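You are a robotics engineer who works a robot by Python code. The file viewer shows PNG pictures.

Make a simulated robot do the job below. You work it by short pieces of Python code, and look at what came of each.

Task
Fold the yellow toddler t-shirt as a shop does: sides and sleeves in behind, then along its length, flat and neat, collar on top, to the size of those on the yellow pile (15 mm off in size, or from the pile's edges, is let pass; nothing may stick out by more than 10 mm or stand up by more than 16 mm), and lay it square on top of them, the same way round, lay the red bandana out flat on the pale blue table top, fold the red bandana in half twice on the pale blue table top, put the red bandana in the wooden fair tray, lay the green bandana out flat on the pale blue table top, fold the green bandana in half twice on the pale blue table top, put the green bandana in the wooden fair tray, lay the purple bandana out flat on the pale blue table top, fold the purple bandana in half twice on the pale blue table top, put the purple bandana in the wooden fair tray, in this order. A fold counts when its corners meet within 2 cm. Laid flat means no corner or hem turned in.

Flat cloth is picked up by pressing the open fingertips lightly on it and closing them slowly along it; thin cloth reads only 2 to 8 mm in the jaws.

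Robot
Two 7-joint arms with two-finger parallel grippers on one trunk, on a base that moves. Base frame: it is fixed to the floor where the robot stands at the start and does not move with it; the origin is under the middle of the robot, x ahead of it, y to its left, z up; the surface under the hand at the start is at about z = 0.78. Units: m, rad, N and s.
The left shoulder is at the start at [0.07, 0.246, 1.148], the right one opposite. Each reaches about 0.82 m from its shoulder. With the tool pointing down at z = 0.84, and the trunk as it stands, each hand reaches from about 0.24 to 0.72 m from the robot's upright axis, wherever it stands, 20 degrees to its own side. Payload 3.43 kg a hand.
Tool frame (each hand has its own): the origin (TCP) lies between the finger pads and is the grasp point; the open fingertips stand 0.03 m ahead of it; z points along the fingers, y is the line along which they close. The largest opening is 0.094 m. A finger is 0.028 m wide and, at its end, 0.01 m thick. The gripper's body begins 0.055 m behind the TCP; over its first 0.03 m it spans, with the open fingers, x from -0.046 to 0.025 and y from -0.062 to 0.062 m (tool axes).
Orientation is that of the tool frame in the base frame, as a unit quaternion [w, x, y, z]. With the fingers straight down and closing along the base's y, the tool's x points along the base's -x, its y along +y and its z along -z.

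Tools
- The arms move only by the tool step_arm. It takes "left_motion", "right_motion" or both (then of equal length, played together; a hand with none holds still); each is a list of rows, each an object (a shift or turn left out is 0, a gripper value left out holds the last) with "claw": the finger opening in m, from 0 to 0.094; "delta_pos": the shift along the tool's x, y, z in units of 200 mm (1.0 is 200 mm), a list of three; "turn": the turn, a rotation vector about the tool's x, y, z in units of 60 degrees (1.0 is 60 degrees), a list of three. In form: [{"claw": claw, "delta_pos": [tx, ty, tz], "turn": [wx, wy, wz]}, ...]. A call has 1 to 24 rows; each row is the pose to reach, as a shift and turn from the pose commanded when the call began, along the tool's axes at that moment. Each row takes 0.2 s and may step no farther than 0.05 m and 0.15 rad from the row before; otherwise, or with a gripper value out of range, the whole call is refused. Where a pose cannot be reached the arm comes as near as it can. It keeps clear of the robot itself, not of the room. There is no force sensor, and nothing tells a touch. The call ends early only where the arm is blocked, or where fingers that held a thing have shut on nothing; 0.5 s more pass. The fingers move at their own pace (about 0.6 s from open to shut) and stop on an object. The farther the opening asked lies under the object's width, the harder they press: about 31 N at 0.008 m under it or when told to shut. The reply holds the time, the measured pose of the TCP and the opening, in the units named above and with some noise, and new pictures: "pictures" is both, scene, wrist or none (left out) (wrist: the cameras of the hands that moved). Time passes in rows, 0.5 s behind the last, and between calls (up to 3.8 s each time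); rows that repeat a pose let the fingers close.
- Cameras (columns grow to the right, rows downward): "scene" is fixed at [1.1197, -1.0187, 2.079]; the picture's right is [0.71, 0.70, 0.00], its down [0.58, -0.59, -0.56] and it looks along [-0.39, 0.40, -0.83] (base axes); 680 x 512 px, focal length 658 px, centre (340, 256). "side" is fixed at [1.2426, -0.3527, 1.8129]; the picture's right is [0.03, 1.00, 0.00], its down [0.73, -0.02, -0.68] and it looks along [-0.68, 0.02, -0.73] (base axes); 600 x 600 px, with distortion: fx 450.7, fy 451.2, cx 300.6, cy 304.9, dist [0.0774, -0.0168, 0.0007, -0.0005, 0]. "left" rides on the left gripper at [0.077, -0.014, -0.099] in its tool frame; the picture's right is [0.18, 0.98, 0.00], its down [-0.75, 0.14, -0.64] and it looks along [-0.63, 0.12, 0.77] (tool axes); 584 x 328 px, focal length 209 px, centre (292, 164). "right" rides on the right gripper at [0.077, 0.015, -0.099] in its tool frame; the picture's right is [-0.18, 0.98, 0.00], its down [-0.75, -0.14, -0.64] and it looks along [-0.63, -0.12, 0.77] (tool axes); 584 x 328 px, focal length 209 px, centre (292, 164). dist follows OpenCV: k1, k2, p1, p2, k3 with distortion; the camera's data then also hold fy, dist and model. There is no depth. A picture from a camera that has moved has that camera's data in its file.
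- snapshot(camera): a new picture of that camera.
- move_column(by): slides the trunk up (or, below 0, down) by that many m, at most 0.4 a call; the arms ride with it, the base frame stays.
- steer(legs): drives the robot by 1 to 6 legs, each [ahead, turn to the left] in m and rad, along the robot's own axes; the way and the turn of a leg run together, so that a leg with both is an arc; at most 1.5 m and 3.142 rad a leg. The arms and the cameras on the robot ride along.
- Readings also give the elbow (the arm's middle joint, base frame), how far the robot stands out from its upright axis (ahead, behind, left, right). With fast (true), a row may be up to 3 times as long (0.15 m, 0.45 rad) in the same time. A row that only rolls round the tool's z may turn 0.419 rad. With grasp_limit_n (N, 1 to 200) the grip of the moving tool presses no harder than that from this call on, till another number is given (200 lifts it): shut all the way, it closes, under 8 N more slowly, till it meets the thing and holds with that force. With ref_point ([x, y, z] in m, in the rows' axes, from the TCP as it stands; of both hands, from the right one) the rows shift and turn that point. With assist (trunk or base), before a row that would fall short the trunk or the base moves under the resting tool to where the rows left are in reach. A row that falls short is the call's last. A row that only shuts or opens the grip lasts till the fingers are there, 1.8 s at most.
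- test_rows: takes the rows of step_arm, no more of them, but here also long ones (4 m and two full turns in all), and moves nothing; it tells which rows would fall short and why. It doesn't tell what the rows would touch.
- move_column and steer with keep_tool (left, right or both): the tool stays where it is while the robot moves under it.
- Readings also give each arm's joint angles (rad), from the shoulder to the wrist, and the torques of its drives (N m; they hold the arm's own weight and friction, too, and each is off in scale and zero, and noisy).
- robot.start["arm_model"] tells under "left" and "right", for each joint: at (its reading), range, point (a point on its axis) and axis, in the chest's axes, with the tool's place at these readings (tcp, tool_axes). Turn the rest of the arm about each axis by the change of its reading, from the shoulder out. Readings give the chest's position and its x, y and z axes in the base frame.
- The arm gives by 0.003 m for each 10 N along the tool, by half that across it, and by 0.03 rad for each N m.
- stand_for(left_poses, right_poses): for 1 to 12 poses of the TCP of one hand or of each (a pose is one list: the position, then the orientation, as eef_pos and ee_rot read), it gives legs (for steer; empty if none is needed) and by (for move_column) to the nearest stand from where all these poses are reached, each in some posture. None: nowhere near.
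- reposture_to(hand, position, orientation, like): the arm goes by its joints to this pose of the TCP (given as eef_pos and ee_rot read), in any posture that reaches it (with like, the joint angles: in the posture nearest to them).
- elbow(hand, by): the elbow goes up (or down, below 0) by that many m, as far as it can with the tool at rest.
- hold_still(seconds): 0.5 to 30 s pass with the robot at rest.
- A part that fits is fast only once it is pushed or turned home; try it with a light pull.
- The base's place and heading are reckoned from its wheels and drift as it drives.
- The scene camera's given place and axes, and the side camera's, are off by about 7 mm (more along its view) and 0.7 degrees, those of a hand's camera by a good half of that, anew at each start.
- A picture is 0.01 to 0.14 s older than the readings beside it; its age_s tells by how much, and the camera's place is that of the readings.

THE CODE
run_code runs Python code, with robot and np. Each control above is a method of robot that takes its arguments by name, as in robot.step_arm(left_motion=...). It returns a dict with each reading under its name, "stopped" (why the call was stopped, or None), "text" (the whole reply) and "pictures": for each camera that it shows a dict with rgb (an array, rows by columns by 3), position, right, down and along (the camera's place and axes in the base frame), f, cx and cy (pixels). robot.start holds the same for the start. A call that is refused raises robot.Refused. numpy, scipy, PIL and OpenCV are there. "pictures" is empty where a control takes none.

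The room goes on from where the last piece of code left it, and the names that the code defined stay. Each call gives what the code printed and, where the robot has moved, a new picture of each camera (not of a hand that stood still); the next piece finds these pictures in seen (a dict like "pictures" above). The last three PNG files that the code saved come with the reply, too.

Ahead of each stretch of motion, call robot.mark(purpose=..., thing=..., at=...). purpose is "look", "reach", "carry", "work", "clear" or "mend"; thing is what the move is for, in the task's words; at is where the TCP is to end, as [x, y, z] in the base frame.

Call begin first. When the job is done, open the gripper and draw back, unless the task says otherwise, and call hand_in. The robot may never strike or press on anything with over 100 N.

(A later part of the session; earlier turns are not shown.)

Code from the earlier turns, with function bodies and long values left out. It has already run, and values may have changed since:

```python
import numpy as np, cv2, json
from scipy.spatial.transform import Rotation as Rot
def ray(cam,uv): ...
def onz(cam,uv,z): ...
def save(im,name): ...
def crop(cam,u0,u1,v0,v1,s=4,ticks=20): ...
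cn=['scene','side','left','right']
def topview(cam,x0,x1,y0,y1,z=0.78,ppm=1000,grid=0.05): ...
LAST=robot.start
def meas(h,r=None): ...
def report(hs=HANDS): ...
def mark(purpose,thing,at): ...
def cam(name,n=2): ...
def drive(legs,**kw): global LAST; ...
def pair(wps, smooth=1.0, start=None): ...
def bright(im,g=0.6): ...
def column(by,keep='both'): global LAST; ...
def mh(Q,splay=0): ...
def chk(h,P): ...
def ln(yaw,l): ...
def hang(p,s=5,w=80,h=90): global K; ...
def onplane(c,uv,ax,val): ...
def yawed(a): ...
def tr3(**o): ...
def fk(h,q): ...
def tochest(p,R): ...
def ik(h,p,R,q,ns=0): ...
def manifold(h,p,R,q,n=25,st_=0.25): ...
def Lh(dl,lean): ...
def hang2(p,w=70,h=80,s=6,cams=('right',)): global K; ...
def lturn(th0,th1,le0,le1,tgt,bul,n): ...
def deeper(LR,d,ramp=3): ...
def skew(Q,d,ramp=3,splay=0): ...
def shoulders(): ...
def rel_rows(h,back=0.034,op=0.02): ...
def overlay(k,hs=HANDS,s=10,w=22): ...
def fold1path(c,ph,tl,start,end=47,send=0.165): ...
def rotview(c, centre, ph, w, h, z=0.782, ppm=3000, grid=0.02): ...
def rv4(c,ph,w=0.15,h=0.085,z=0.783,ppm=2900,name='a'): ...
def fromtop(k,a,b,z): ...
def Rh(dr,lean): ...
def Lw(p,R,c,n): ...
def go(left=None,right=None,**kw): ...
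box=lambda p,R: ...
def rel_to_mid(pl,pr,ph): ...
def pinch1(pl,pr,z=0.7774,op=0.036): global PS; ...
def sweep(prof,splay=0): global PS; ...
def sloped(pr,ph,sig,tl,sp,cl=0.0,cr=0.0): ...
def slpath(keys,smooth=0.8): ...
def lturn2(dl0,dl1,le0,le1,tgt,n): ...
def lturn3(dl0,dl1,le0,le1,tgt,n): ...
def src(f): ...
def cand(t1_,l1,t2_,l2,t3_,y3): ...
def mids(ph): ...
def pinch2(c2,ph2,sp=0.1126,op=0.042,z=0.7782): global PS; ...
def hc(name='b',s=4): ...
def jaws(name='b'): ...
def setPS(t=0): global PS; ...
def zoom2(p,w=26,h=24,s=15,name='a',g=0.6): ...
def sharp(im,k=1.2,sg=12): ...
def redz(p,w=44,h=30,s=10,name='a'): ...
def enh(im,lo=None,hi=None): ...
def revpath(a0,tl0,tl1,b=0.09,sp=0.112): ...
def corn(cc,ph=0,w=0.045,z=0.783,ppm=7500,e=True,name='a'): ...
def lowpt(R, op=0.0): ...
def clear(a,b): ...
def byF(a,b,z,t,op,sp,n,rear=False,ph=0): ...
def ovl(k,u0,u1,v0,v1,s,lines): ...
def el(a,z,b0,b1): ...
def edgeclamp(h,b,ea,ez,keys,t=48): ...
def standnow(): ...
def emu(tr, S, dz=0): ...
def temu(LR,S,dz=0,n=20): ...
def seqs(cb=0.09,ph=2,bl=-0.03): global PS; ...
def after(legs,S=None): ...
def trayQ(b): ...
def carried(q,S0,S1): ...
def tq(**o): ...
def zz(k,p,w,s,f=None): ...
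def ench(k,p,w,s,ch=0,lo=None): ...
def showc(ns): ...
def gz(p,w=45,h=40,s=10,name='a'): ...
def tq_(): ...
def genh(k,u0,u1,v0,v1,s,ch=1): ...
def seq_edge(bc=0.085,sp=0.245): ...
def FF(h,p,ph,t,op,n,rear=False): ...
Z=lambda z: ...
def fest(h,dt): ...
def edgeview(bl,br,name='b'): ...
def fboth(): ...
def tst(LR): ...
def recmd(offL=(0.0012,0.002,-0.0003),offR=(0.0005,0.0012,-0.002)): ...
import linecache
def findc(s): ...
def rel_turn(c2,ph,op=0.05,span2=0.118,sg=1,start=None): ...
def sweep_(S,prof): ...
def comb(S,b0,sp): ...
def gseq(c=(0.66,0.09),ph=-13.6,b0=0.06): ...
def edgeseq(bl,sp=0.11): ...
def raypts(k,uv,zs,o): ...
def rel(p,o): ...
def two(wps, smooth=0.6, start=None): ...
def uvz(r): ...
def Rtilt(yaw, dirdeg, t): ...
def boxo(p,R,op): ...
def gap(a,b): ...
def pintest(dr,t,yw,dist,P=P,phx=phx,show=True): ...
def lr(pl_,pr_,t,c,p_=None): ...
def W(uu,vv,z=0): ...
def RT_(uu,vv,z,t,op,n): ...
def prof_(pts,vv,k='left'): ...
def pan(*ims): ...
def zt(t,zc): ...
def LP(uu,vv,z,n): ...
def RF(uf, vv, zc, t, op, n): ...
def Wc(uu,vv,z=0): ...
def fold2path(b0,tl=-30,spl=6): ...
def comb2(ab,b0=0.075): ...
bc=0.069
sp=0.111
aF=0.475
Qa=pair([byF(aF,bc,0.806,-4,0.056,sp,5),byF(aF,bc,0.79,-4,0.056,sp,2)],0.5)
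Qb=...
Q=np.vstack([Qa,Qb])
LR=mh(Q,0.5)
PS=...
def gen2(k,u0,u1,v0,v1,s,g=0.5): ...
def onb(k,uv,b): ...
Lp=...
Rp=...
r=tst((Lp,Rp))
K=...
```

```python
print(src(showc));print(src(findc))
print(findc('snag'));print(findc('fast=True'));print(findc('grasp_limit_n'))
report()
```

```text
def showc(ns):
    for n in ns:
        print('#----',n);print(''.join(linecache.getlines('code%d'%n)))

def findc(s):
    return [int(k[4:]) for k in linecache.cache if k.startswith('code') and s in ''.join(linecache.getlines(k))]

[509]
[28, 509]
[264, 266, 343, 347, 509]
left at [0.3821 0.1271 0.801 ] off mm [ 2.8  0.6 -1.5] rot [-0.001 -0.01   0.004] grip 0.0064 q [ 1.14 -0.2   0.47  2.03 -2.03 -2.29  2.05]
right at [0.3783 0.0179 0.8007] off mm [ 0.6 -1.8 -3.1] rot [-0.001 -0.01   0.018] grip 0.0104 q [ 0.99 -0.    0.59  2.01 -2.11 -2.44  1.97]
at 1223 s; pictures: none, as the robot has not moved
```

```python
ns=sorted(int(k[4:]) for k in linecache.cache if k.startswith('code'));print(ns[0],ns[-1],len(ns))
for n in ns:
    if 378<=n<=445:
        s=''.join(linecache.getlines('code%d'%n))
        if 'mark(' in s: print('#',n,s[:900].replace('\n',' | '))
```

```text
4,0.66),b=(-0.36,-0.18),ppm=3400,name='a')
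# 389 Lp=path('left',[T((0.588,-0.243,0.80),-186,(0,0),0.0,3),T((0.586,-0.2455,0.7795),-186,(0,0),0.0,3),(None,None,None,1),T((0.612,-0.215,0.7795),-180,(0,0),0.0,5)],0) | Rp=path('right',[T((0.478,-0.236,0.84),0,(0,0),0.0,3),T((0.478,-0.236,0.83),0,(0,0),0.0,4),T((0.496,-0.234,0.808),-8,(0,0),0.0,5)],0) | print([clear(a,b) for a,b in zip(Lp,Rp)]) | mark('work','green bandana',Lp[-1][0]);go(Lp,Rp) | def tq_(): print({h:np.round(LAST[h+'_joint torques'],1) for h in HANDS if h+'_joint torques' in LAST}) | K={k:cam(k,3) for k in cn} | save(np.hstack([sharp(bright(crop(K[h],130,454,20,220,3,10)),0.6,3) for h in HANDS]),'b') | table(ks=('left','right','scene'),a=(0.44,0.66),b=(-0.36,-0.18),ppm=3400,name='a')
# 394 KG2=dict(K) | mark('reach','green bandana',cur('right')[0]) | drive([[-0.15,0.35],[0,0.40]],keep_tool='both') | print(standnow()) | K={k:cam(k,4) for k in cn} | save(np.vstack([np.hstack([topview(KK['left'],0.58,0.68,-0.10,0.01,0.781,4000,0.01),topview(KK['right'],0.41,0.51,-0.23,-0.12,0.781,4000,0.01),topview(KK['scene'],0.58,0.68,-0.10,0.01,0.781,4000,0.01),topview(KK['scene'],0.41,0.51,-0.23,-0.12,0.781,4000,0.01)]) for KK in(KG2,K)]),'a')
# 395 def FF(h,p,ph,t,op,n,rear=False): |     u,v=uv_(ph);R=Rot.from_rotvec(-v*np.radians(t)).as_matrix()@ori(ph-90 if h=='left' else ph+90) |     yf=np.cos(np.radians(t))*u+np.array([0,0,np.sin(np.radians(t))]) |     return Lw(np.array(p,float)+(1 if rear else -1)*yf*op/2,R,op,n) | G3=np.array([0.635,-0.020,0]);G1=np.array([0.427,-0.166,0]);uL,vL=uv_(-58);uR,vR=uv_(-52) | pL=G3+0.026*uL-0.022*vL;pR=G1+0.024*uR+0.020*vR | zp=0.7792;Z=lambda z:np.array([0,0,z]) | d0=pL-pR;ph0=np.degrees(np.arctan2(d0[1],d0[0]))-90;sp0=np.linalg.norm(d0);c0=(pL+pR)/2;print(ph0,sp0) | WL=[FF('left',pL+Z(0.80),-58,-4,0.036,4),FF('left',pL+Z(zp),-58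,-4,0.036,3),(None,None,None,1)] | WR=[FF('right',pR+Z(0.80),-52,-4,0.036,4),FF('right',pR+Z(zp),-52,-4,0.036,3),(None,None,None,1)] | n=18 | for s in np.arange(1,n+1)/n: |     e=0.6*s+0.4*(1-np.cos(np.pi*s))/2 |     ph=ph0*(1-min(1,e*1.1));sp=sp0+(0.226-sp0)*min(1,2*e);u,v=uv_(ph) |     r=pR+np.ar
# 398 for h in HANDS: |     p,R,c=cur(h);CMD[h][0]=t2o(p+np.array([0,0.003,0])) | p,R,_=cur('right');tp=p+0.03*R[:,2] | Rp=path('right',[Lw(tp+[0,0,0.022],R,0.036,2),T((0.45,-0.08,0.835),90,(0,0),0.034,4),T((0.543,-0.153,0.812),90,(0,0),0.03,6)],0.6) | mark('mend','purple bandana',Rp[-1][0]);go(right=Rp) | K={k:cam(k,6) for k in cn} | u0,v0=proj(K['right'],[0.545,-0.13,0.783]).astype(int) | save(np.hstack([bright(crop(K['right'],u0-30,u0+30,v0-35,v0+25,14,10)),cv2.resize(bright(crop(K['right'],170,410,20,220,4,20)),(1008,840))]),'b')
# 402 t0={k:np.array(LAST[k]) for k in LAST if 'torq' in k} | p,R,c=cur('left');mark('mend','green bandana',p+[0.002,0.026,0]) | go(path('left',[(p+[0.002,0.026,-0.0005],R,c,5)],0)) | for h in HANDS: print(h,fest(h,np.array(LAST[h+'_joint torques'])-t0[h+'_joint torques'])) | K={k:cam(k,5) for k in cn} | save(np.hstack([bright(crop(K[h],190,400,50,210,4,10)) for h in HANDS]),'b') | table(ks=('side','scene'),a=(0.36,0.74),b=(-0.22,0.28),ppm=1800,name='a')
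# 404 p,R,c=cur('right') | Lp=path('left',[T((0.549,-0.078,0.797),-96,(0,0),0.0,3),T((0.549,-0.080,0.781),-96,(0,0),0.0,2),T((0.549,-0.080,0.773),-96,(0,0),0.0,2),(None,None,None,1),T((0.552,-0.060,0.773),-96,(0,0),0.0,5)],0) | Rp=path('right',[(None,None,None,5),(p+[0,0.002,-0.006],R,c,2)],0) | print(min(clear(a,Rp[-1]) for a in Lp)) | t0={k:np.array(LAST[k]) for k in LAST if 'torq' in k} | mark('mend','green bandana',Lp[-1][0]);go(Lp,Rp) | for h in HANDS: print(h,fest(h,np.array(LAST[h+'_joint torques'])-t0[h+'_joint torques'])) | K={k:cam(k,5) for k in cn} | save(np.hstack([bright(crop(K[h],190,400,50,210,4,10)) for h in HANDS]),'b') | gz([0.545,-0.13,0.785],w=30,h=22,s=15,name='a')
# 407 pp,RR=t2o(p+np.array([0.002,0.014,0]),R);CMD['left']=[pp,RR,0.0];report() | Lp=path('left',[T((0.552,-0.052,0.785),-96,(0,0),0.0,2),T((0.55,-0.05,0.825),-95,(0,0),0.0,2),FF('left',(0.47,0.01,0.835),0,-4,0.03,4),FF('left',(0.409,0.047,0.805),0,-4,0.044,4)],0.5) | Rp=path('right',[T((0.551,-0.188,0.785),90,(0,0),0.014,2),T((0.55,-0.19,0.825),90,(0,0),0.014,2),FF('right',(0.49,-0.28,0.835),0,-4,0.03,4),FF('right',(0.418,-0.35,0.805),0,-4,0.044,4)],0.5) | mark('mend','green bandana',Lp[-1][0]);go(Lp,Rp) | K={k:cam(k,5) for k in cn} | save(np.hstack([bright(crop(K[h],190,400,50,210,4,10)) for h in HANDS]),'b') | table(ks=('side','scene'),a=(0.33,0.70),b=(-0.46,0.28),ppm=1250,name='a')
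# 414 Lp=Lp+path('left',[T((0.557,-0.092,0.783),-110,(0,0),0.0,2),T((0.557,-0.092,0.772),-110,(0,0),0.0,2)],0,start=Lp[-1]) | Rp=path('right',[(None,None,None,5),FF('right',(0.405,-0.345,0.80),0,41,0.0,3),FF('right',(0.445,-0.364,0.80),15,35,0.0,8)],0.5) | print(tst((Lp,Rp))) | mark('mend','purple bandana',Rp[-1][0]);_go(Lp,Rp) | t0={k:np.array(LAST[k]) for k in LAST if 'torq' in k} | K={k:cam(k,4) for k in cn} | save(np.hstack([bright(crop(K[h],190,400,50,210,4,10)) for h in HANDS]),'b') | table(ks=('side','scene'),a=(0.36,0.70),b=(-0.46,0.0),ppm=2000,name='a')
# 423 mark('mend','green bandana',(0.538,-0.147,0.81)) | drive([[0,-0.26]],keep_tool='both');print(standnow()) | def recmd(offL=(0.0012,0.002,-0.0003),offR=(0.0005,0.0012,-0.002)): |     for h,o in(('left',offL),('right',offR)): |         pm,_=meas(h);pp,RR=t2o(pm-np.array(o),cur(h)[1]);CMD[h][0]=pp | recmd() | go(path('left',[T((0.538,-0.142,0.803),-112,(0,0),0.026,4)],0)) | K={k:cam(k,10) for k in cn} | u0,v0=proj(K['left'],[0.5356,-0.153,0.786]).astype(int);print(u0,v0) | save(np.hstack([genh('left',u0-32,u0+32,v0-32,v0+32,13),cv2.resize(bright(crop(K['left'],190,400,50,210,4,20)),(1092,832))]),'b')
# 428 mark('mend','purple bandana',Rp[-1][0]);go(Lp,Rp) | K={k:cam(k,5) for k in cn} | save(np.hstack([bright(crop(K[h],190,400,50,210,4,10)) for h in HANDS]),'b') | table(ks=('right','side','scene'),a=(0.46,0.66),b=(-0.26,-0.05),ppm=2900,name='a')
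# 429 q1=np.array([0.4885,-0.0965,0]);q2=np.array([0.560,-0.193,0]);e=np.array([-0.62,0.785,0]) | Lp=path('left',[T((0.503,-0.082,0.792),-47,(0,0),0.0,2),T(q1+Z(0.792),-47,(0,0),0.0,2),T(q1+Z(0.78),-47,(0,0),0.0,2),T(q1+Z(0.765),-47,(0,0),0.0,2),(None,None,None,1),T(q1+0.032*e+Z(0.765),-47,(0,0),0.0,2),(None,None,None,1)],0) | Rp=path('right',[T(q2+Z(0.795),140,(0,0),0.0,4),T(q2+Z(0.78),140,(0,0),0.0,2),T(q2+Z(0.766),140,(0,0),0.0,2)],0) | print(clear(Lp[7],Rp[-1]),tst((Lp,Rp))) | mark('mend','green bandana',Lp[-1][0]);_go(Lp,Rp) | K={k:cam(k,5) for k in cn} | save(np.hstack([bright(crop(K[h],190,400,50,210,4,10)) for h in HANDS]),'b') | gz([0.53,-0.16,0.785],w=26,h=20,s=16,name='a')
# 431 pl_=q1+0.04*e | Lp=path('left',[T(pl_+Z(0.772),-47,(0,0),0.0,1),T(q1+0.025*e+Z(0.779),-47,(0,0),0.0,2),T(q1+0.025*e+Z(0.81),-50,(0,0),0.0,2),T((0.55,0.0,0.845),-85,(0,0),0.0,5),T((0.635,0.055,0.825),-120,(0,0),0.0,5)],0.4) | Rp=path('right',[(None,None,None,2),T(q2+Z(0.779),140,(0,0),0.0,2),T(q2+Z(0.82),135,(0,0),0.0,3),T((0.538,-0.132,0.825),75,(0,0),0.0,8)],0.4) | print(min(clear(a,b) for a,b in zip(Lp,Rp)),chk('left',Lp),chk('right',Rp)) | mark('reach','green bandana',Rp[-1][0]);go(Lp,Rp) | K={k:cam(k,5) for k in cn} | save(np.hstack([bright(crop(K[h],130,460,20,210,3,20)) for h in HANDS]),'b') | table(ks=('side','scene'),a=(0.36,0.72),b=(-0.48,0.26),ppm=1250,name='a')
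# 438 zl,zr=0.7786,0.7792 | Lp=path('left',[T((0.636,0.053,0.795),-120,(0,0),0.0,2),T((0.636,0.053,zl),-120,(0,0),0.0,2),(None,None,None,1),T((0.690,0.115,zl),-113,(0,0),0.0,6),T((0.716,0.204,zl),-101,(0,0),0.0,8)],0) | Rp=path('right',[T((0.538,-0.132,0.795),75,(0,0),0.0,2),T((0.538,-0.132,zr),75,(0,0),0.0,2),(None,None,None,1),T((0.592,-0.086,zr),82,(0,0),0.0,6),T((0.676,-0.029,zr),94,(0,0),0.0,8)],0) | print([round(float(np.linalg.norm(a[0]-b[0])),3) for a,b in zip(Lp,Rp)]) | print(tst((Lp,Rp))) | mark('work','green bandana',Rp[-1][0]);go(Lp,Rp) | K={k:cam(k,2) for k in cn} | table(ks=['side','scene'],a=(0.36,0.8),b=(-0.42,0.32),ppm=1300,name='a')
at 1223 s; pictures: none, as the robot has not moved
```

```python
print(src(setPS));setPS(48);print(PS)
sp=PS[4];bc=PS[1];PS[3]=0
Q=pair([((0.418,bc,0.812),0,sp,45,0,3),((0.465,bc,0.872),0,sp,41,0,4),((0.53,bc,0.925),0,sp,36,0,4)],0.6)
LR=mh(Q,0.5);print(chk('left',LR[0]),chk('right',LR[1]));r=tst(LR);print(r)
if 'every' in r:
    mark('carry','green bandana',LR[1][-1][0]);go(*LR);PS=Q[-1].copy()
    K={k:cam(k,6) for k in cn}
    save(pan(genh('left',170,350,40,190,5),genh('right',240,420,40,190,5)),'b');gz(np.array([0.53,0.05,0.87]),50,50,8,'a')
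```

```text
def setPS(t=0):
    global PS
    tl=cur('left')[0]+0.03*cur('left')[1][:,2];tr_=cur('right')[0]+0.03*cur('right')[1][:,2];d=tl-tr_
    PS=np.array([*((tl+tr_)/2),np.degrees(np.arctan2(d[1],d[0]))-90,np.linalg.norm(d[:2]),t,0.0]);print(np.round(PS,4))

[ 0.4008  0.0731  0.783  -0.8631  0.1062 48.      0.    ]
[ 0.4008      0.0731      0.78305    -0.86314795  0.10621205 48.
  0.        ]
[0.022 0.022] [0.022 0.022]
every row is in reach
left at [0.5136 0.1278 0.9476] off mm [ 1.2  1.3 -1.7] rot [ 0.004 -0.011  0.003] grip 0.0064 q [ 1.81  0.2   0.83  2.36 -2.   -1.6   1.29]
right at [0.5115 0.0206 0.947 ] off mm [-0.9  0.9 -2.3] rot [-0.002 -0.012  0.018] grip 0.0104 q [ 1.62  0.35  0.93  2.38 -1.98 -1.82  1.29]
at 1227 s; pictures: scene, right, left, side, b.png, a.png
```

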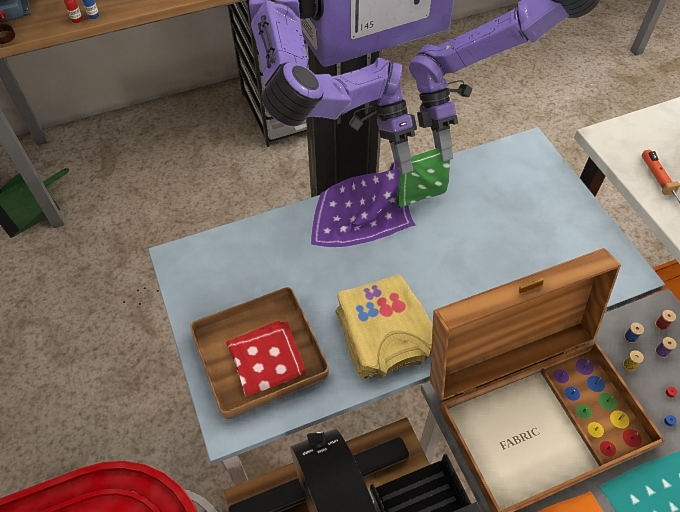

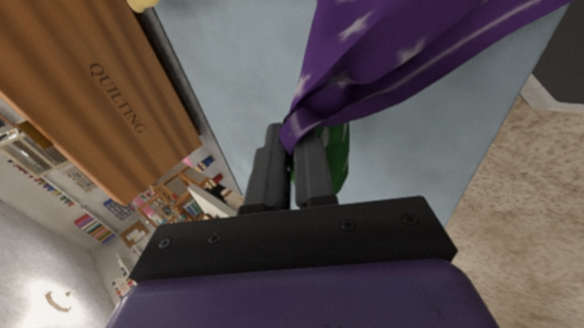

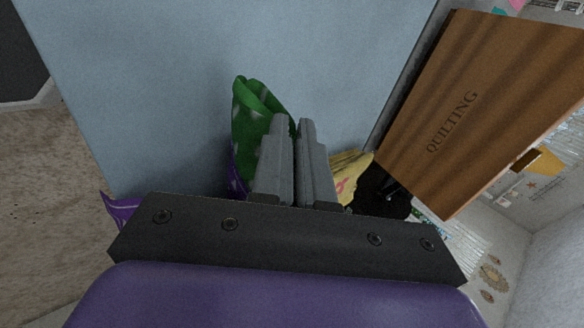

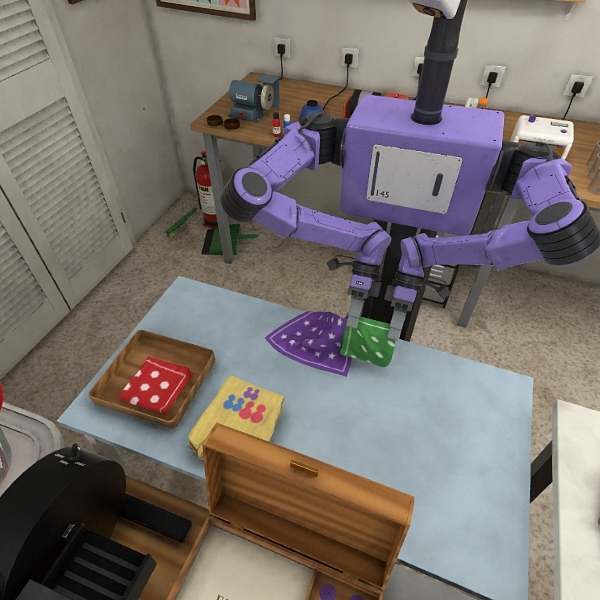

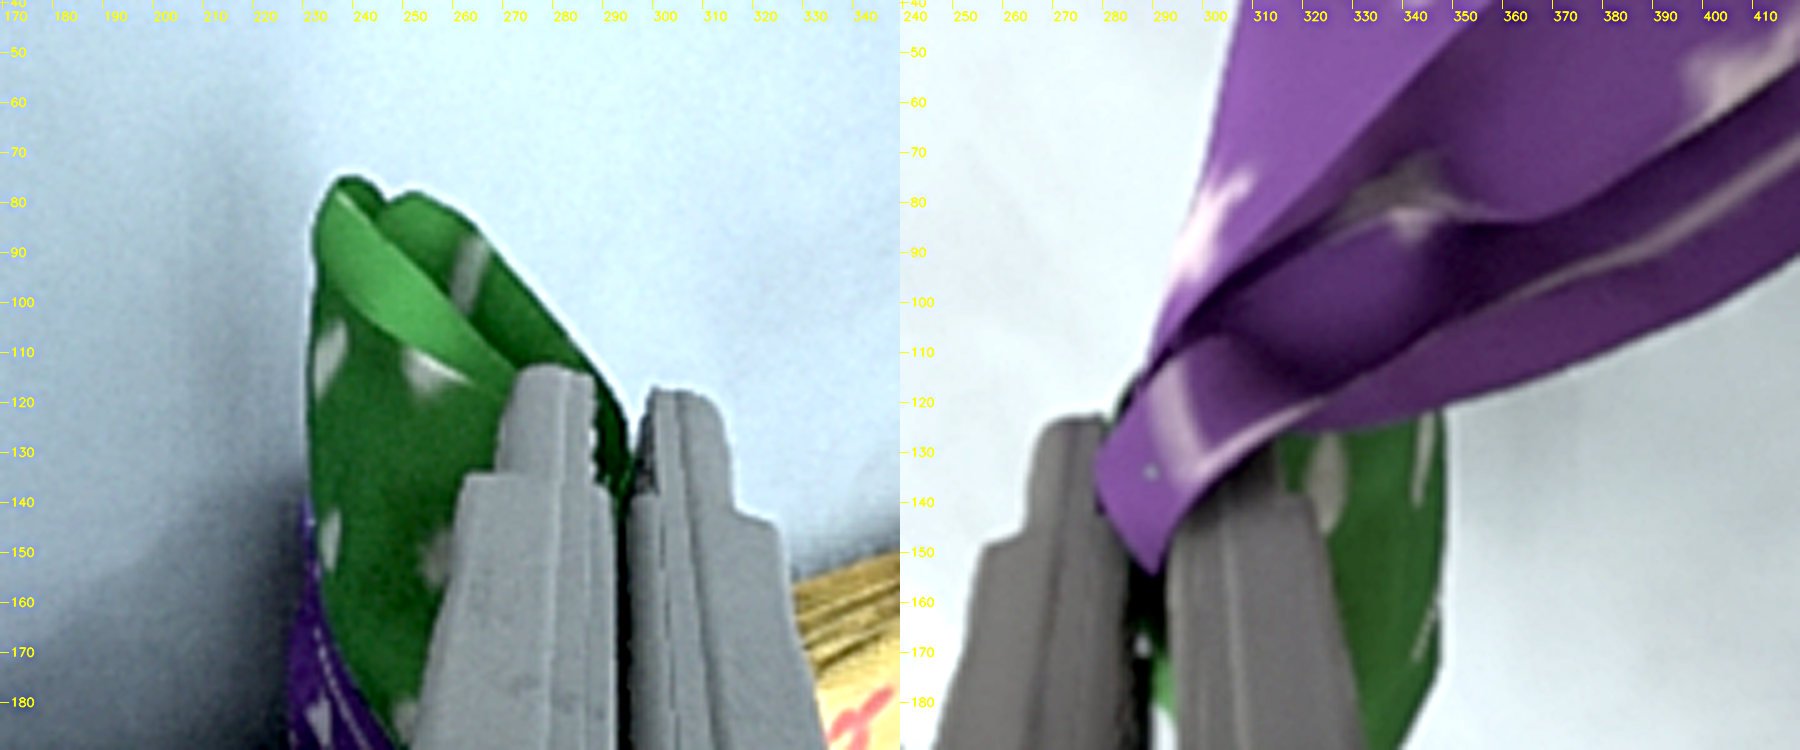

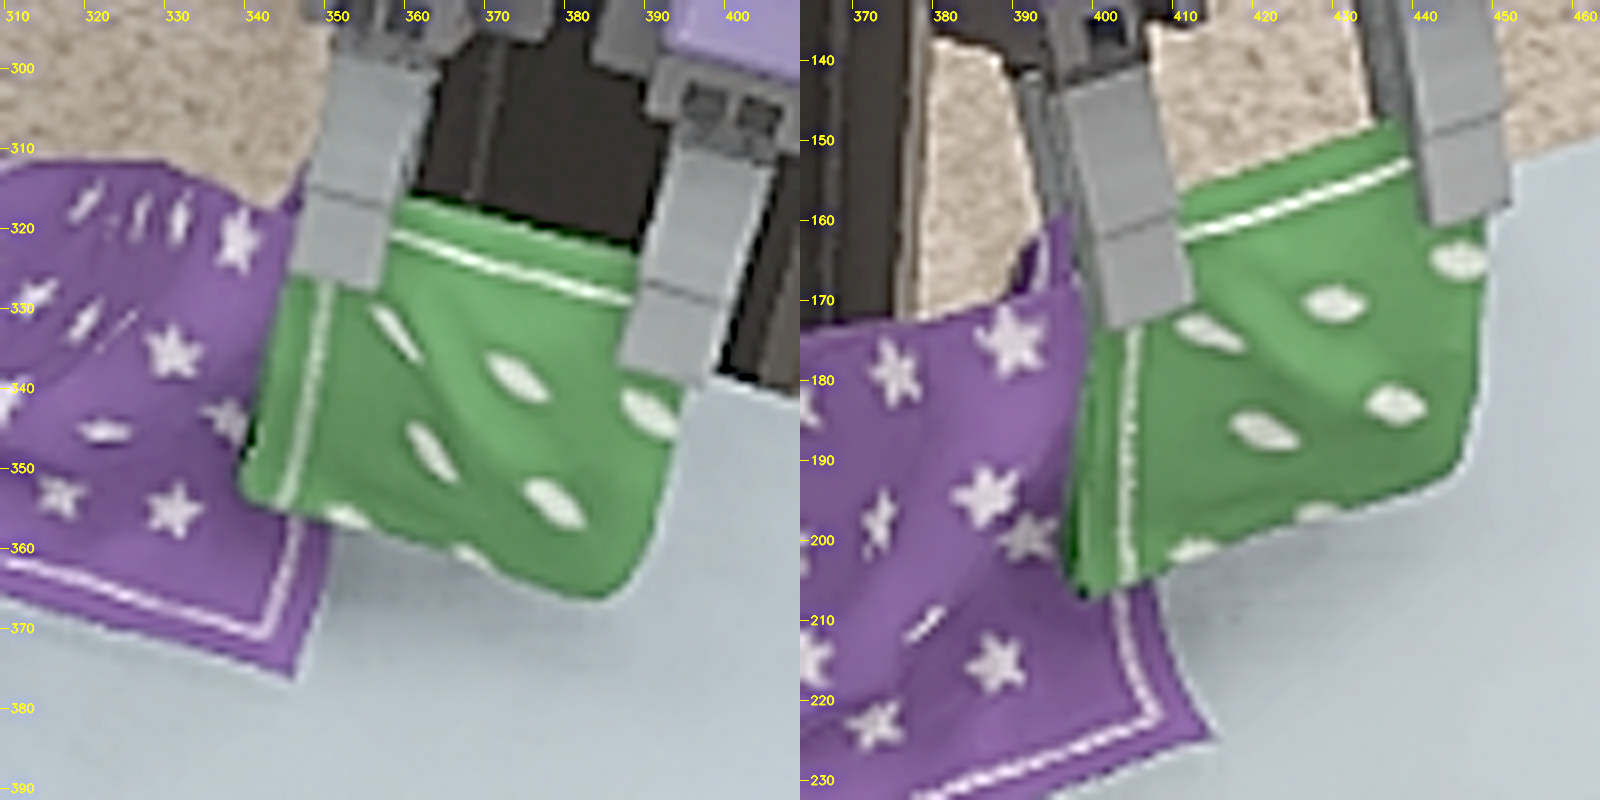

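```python
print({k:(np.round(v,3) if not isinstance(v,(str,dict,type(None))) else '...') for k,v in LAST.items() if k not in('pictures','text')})
for f in (drive,after,standnow,emu,temu,carried,recmd,column):
    print(src(f))
save(np.hstack([topview(K[k],-0.55,0.75,-0.95,0.55,0.0,620,0.1) for k in('scene','side')]),'a')
```

```text
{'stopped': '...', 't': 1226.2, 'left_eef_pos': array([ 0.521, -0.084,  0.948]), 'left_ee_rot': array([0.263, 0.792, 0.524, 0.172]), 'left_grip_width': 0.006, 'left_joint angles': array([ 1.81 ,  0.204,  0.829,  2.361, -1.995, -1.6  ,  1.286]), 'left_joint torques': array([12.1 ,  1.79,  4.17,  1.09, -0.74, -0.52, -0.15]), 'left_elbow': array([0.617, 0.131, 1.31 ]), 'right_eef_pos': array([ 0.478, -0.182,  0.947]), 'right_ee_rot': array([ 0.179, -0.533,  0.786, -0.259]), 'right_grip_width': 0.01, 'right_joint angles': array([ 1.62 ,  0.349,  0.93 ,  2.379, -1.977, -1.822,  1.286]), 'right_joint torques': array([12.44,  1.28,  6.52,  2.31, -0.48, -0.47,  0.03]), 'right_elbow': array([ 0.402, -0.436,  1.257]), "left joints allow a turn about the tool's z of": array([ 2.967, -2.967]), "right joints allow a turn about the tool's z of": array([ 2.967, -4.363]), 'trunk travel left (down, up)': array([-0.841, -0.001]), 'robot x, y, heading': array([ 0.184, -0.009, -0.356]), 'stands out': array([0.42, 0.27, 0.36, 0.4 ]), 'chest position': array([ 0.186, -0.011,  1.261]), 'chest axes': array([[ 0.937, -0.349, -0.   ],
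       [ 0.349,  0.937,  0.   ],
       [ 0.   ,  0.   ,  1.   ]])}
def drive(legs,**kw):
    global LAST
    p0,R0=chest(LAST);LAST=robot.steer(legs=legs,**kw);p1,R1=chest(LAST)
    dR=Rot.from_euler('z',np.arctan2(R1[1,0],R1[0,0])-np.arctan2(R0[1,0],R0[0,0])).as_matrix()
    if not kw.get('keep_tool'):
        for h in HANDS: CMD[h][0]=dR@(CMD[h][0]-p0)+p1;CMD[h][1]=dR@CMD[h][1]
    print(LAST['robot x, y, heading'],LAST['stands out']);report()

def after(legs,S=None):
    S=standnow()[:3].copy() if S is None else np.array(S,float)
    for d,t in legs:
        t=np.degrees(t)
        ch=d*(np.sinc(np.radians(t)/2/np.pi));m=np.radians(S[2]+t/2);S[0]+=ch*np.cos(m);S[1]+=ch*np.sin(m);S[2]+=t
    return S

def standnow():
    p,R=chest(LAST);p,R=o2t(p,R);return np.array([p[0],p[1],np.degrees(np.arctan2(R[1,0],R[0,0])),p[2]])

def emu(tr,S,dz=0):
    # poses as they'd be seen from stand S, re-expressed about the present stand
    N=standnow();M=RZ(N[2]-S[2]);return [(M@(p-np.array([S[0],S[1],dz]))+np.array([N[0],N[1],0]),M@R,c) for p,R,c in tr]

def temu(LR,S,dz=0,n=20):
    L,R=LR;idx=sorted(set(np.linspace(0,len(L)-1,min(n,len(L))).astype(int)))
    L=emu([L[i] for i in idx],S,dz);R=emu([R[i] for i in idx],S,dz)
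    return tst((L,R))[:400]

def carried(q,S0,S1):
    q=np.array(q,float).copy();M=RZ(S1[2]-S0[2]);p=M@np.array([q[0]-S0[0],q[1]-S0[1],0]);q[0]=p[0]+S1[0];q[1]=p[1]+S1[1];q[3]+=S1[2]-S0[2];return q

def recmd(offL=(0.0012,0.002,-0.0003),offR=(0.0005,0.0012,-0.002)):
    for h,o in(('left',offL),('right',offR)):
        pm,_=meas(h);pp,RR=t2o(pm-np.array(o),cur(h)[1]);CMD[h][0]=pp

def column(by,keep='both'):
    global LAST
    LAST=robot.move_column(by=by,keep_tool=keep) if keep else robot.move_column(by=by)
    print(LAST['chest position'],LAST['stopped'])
at 1227 s; pictures: a.png
```

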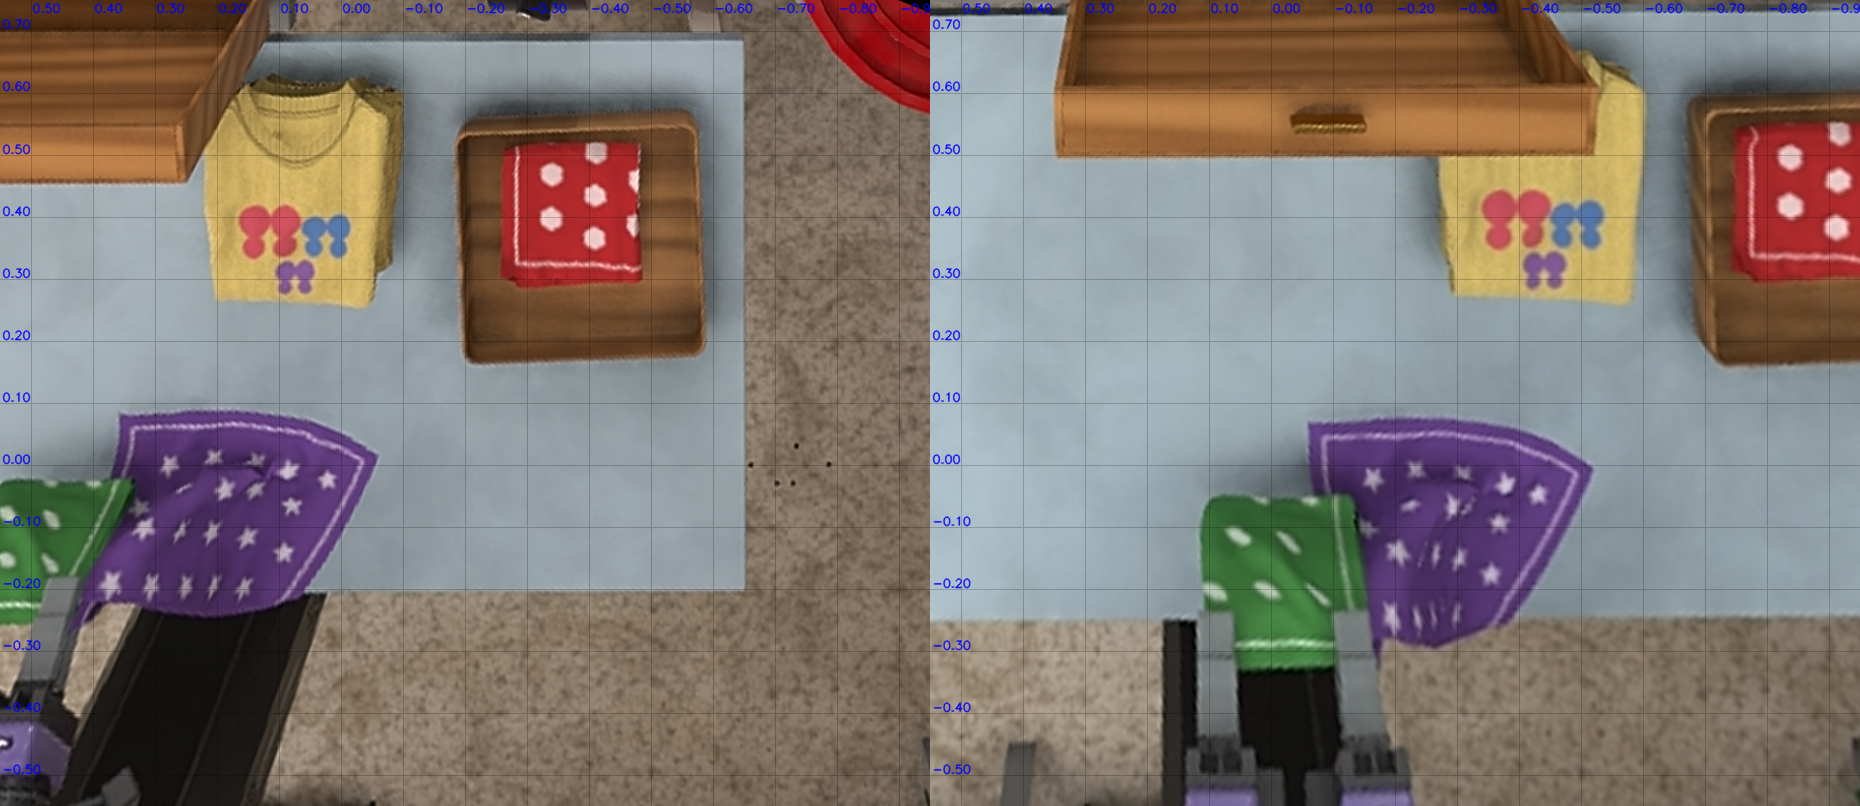

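```python
save(pan(bright(crop(K['scene'],190,300,420,512,7,10)),bright(crop(K['side'],40,200,390,520,5,10))),'a')
save(pan(bright(K['left']['rgb']),bright(K['right']['rgb'])),'b')
print(K['scene']['position'],K['side']['position'])
import glob,os
fs=sorted(glob.glob('/workdir/runs/start0/*'),key=os.path.getmtime)[-25:];print(fs)
```

```text
[ 1.43328063 -0.50109964  2.08319963] [1.27290182 0.16590556 1.80991682]
['/workdir/runs/start0/now.json', '/workdir/runs/start0/printed.txt', '/workdir/runs/start0/b2.png', '/workdir/runs/start0/c2.png', '/workdir/runs/start0/c.png', '/workdir/runs/start0/pics', '/workdir/runs/start0/a.png', '/workdir/runs/start0/b.png']
at 1227 s; pictures: a.png, b.png
```

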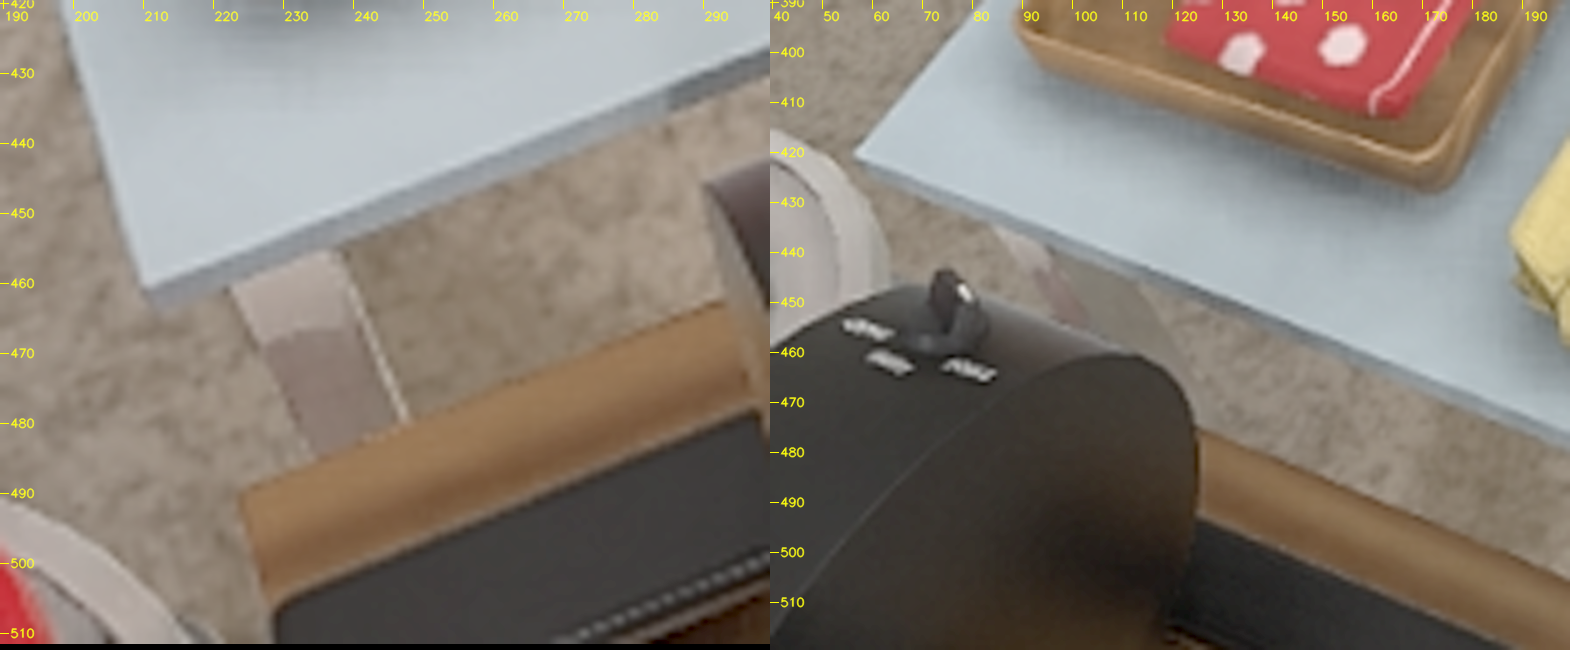

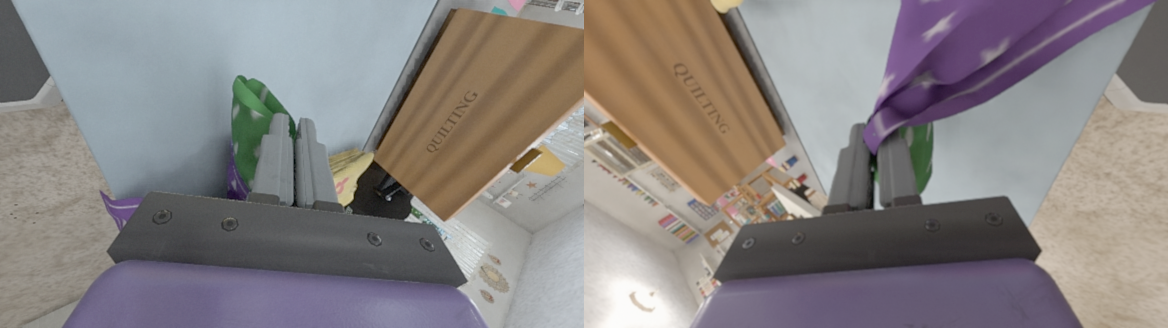

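```python
def camat(h,p,R):
    p0,R0=meas(h);M=R@R0.T;c=dict(K[h]);c['position']=np.array(p)+M@(K[h]['position']-p0)
    for k in('right','down','along'):c[k]=M@K[h][k]
    return c
def Rh(h,t,rv):
    L,R=mh([[0,0,0,0,0.11,t,0]],0.5);return Rot.from_rotvec(rv).as_matrix()@(L if h=='left' else R)[0][1]
cL20=camat('left',(0.3614,0.1255,0.7935),Rh('left',48,[0.001,-0.007,0.005]));cR20=camat('right',(0.3602,0.0106,0.7921),Rh('right',48,[0,-0.011,0.019]))
cL12=camat('left',(0.4379,0.1291,0.8769),Rh('left',18,[-0.001,-0.008,0.005]));cR12=camat('right',(0.4366,0.0114,0.8758),Rh('right',18,[0.002,-0.008,0.013]))
for uv in((248,85),(248,93),(254,84),(245,131),(246,137)):print('leg',np.round(onz(cL20,np.array(uv,float),0.0),3))
def tq2(*cs):
    A=np.zeros((3,3));B=np.zeros(3)
    for c,uv in cs:
        d=ray(c,np.array(uv,float));d/=np.linalg.norm(d);M=np.eye(3)-np.outer(d,d);A+=M;B+=M@c['position']
    return np.round(np.linalg.solve(A,B),3)
print(tq2((cR12,(370,67)),(cR20,(470,76))),tq2((cR12,(420,106)),(cR20,(520,145))))
print(tq2((cL12,(215,62)),(cL20,(117,67))),tq2((cL12,(168,104)),(cL20,(67,137))))
```

```text
leg [ 1.009 -0.216  0.   ]
leg [ 1.013 -0.26   0.   ]
leg [ 1.05  -0.216  0.   ]
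leg [ 1.007 -0.498  0.   ]
leg [ 1.018 -0.545  0.   ]
[0.419 0.187 0.15 ] [0.262 0.271 0.275]
[ 0.43  -0.024  0.187] [ 0.282 -0.142  0.256]
at 1227 s; pictures: none, as the robot has not moved
```

```python
print('bench leg',np.round(onz(K['side'],np.array((228.,263)),0),2),'drawers',np.round(onz(K['scene'],np.array((268.,145)),0),2),np.round(onz(K['scene'],np.array((310.,133)),0),2),'bench leg scene',np.round(onz(K['scene'],np.array((57.,227)),0),2),'pan',np.round(onz(K['scene'],np.array((10.,235)),0),2))
print('bench edge',[np.round(onz(K['side'],np.array(uv,float),0.85),2) for uv in((192,127),(590,200))])
Q=pair([((0.61,bc,0.99),0,sp,37,0,4),((0.665,bc,1.09),0,sp,40,0,4),((0.675,bc,1.185),0,sp,43,0,4)],0.8)
LR=mh(Q,0.5);print(chk('left',LR[0]),chk('right',LR[1]));print(tst(LR))
```

```text
bench leg [-0.44 -0.96  0.  ] drawers [-0.55 -0.05  0.  ] [-0.55  0.14  0.  ] bench leg scene [-0.44 -0.97  0.  ] pan [-0.47 -1.14  0.  ]
bench edge [array([-0.38, -0.99,  0.85]), array([-0.41,  0.63,  0.85])]
[0.028 0.013] [0.028 0.013]
every row is in reach
at 1227 s; pictures: scene, side
```

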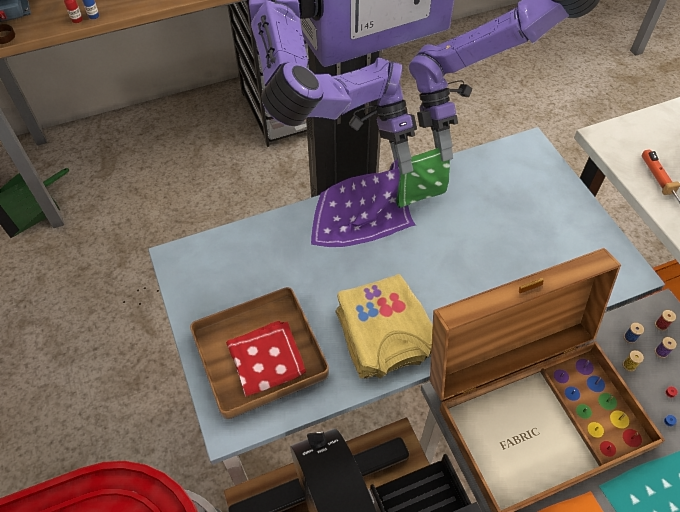

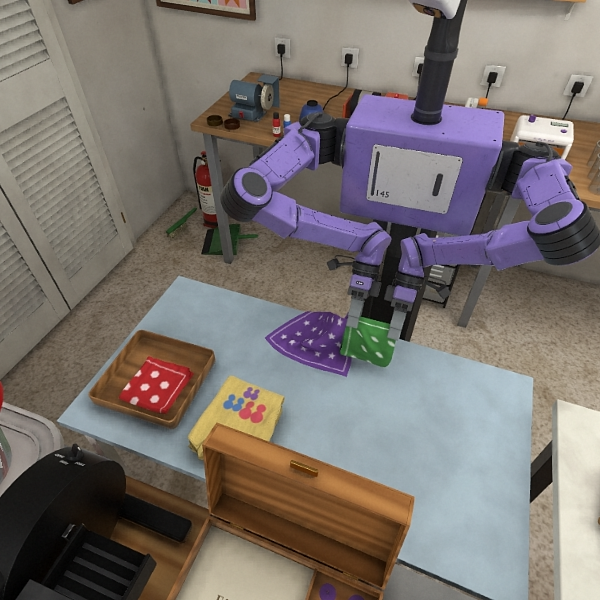

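```python
mark('carry','green bandana',LR[1][-1][0]);go(*LR);PS=Q[-1].copy()
K={k:cam(k,4) for k in cn}
gz(np.array([0.67,0.02,1.0]),70,100,4,'a')
```

```text
left at [0.6536 0.1273 1.207 ] off mm [-1.   0.8  0.1] rot [ 0.003 -0.004  0.004] grip 0.0064 q [ 2.3   0.52  1.18  2.14 -1.4  -1.44  0.48]
right at [0.6524 0.0229 1.2057] off mm [-2.2  3.1 -1.2] rot [-0.002 -0.008  0.019] grip 0.0104 q [ 2.11  0.61  1.36  2.19 -1.41 -1.7   0.59]
at 1233 s; pictures: scene, right, left, side, a.png
```

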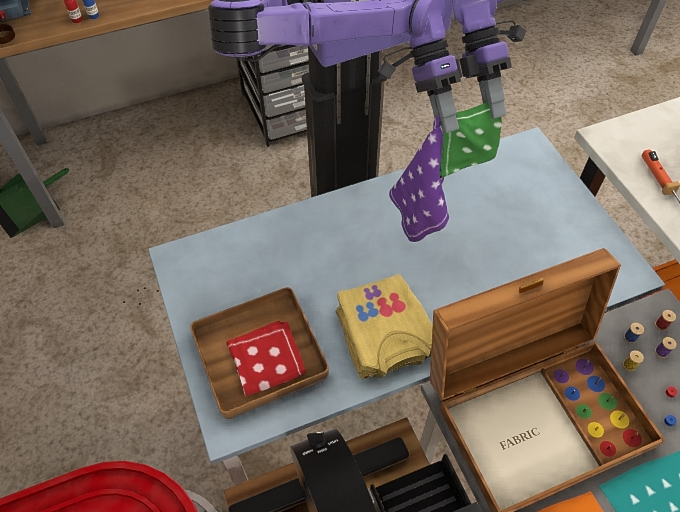

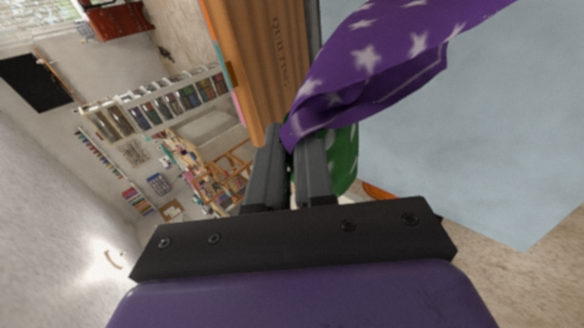

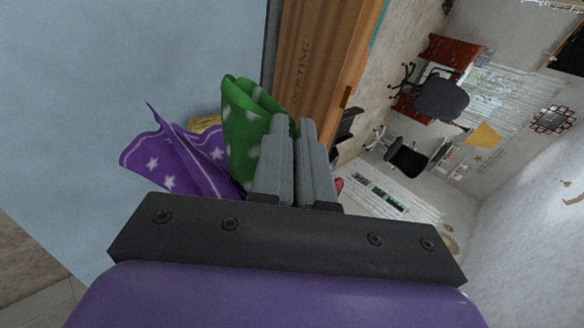

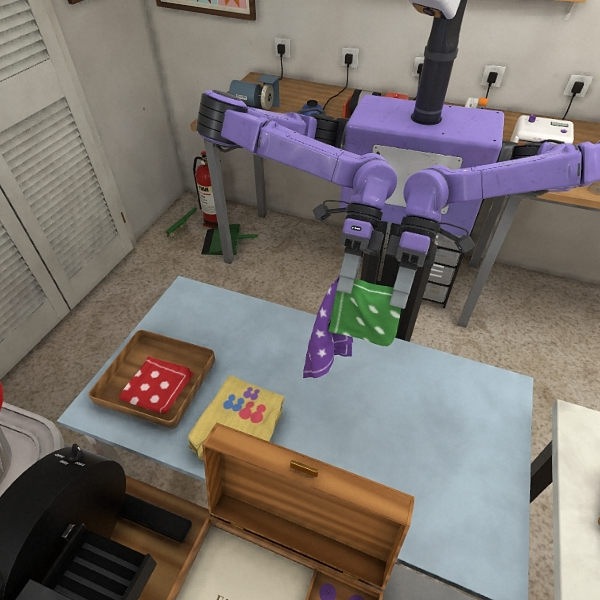

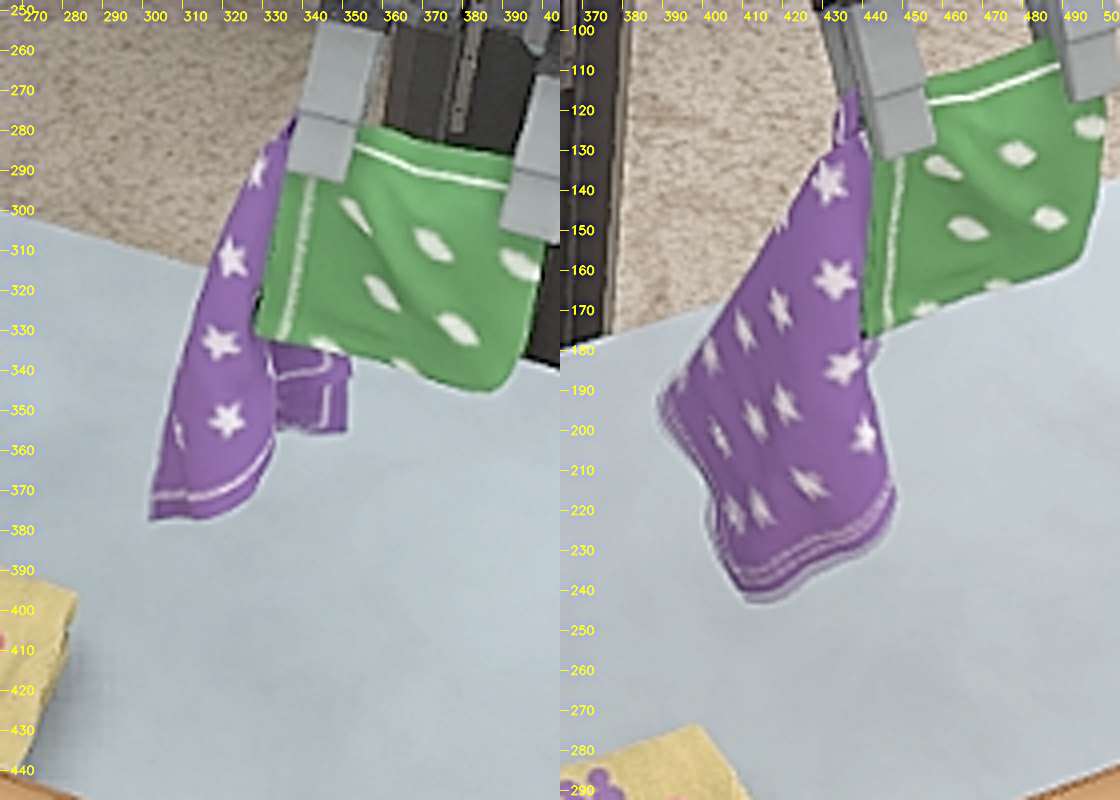

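```python
K={k:cam(k,3) for k in cn}
save(pan(genh('side',285,375,270,385,7,0),genh('scene',375,465,110,250,6,0)),'a')
save(pan(genh('left',105,260,85,205,6,0),genh('right',270,540,0,160,4,0)),'b')
```

```text
at 1233 s; pictures: a.png
```

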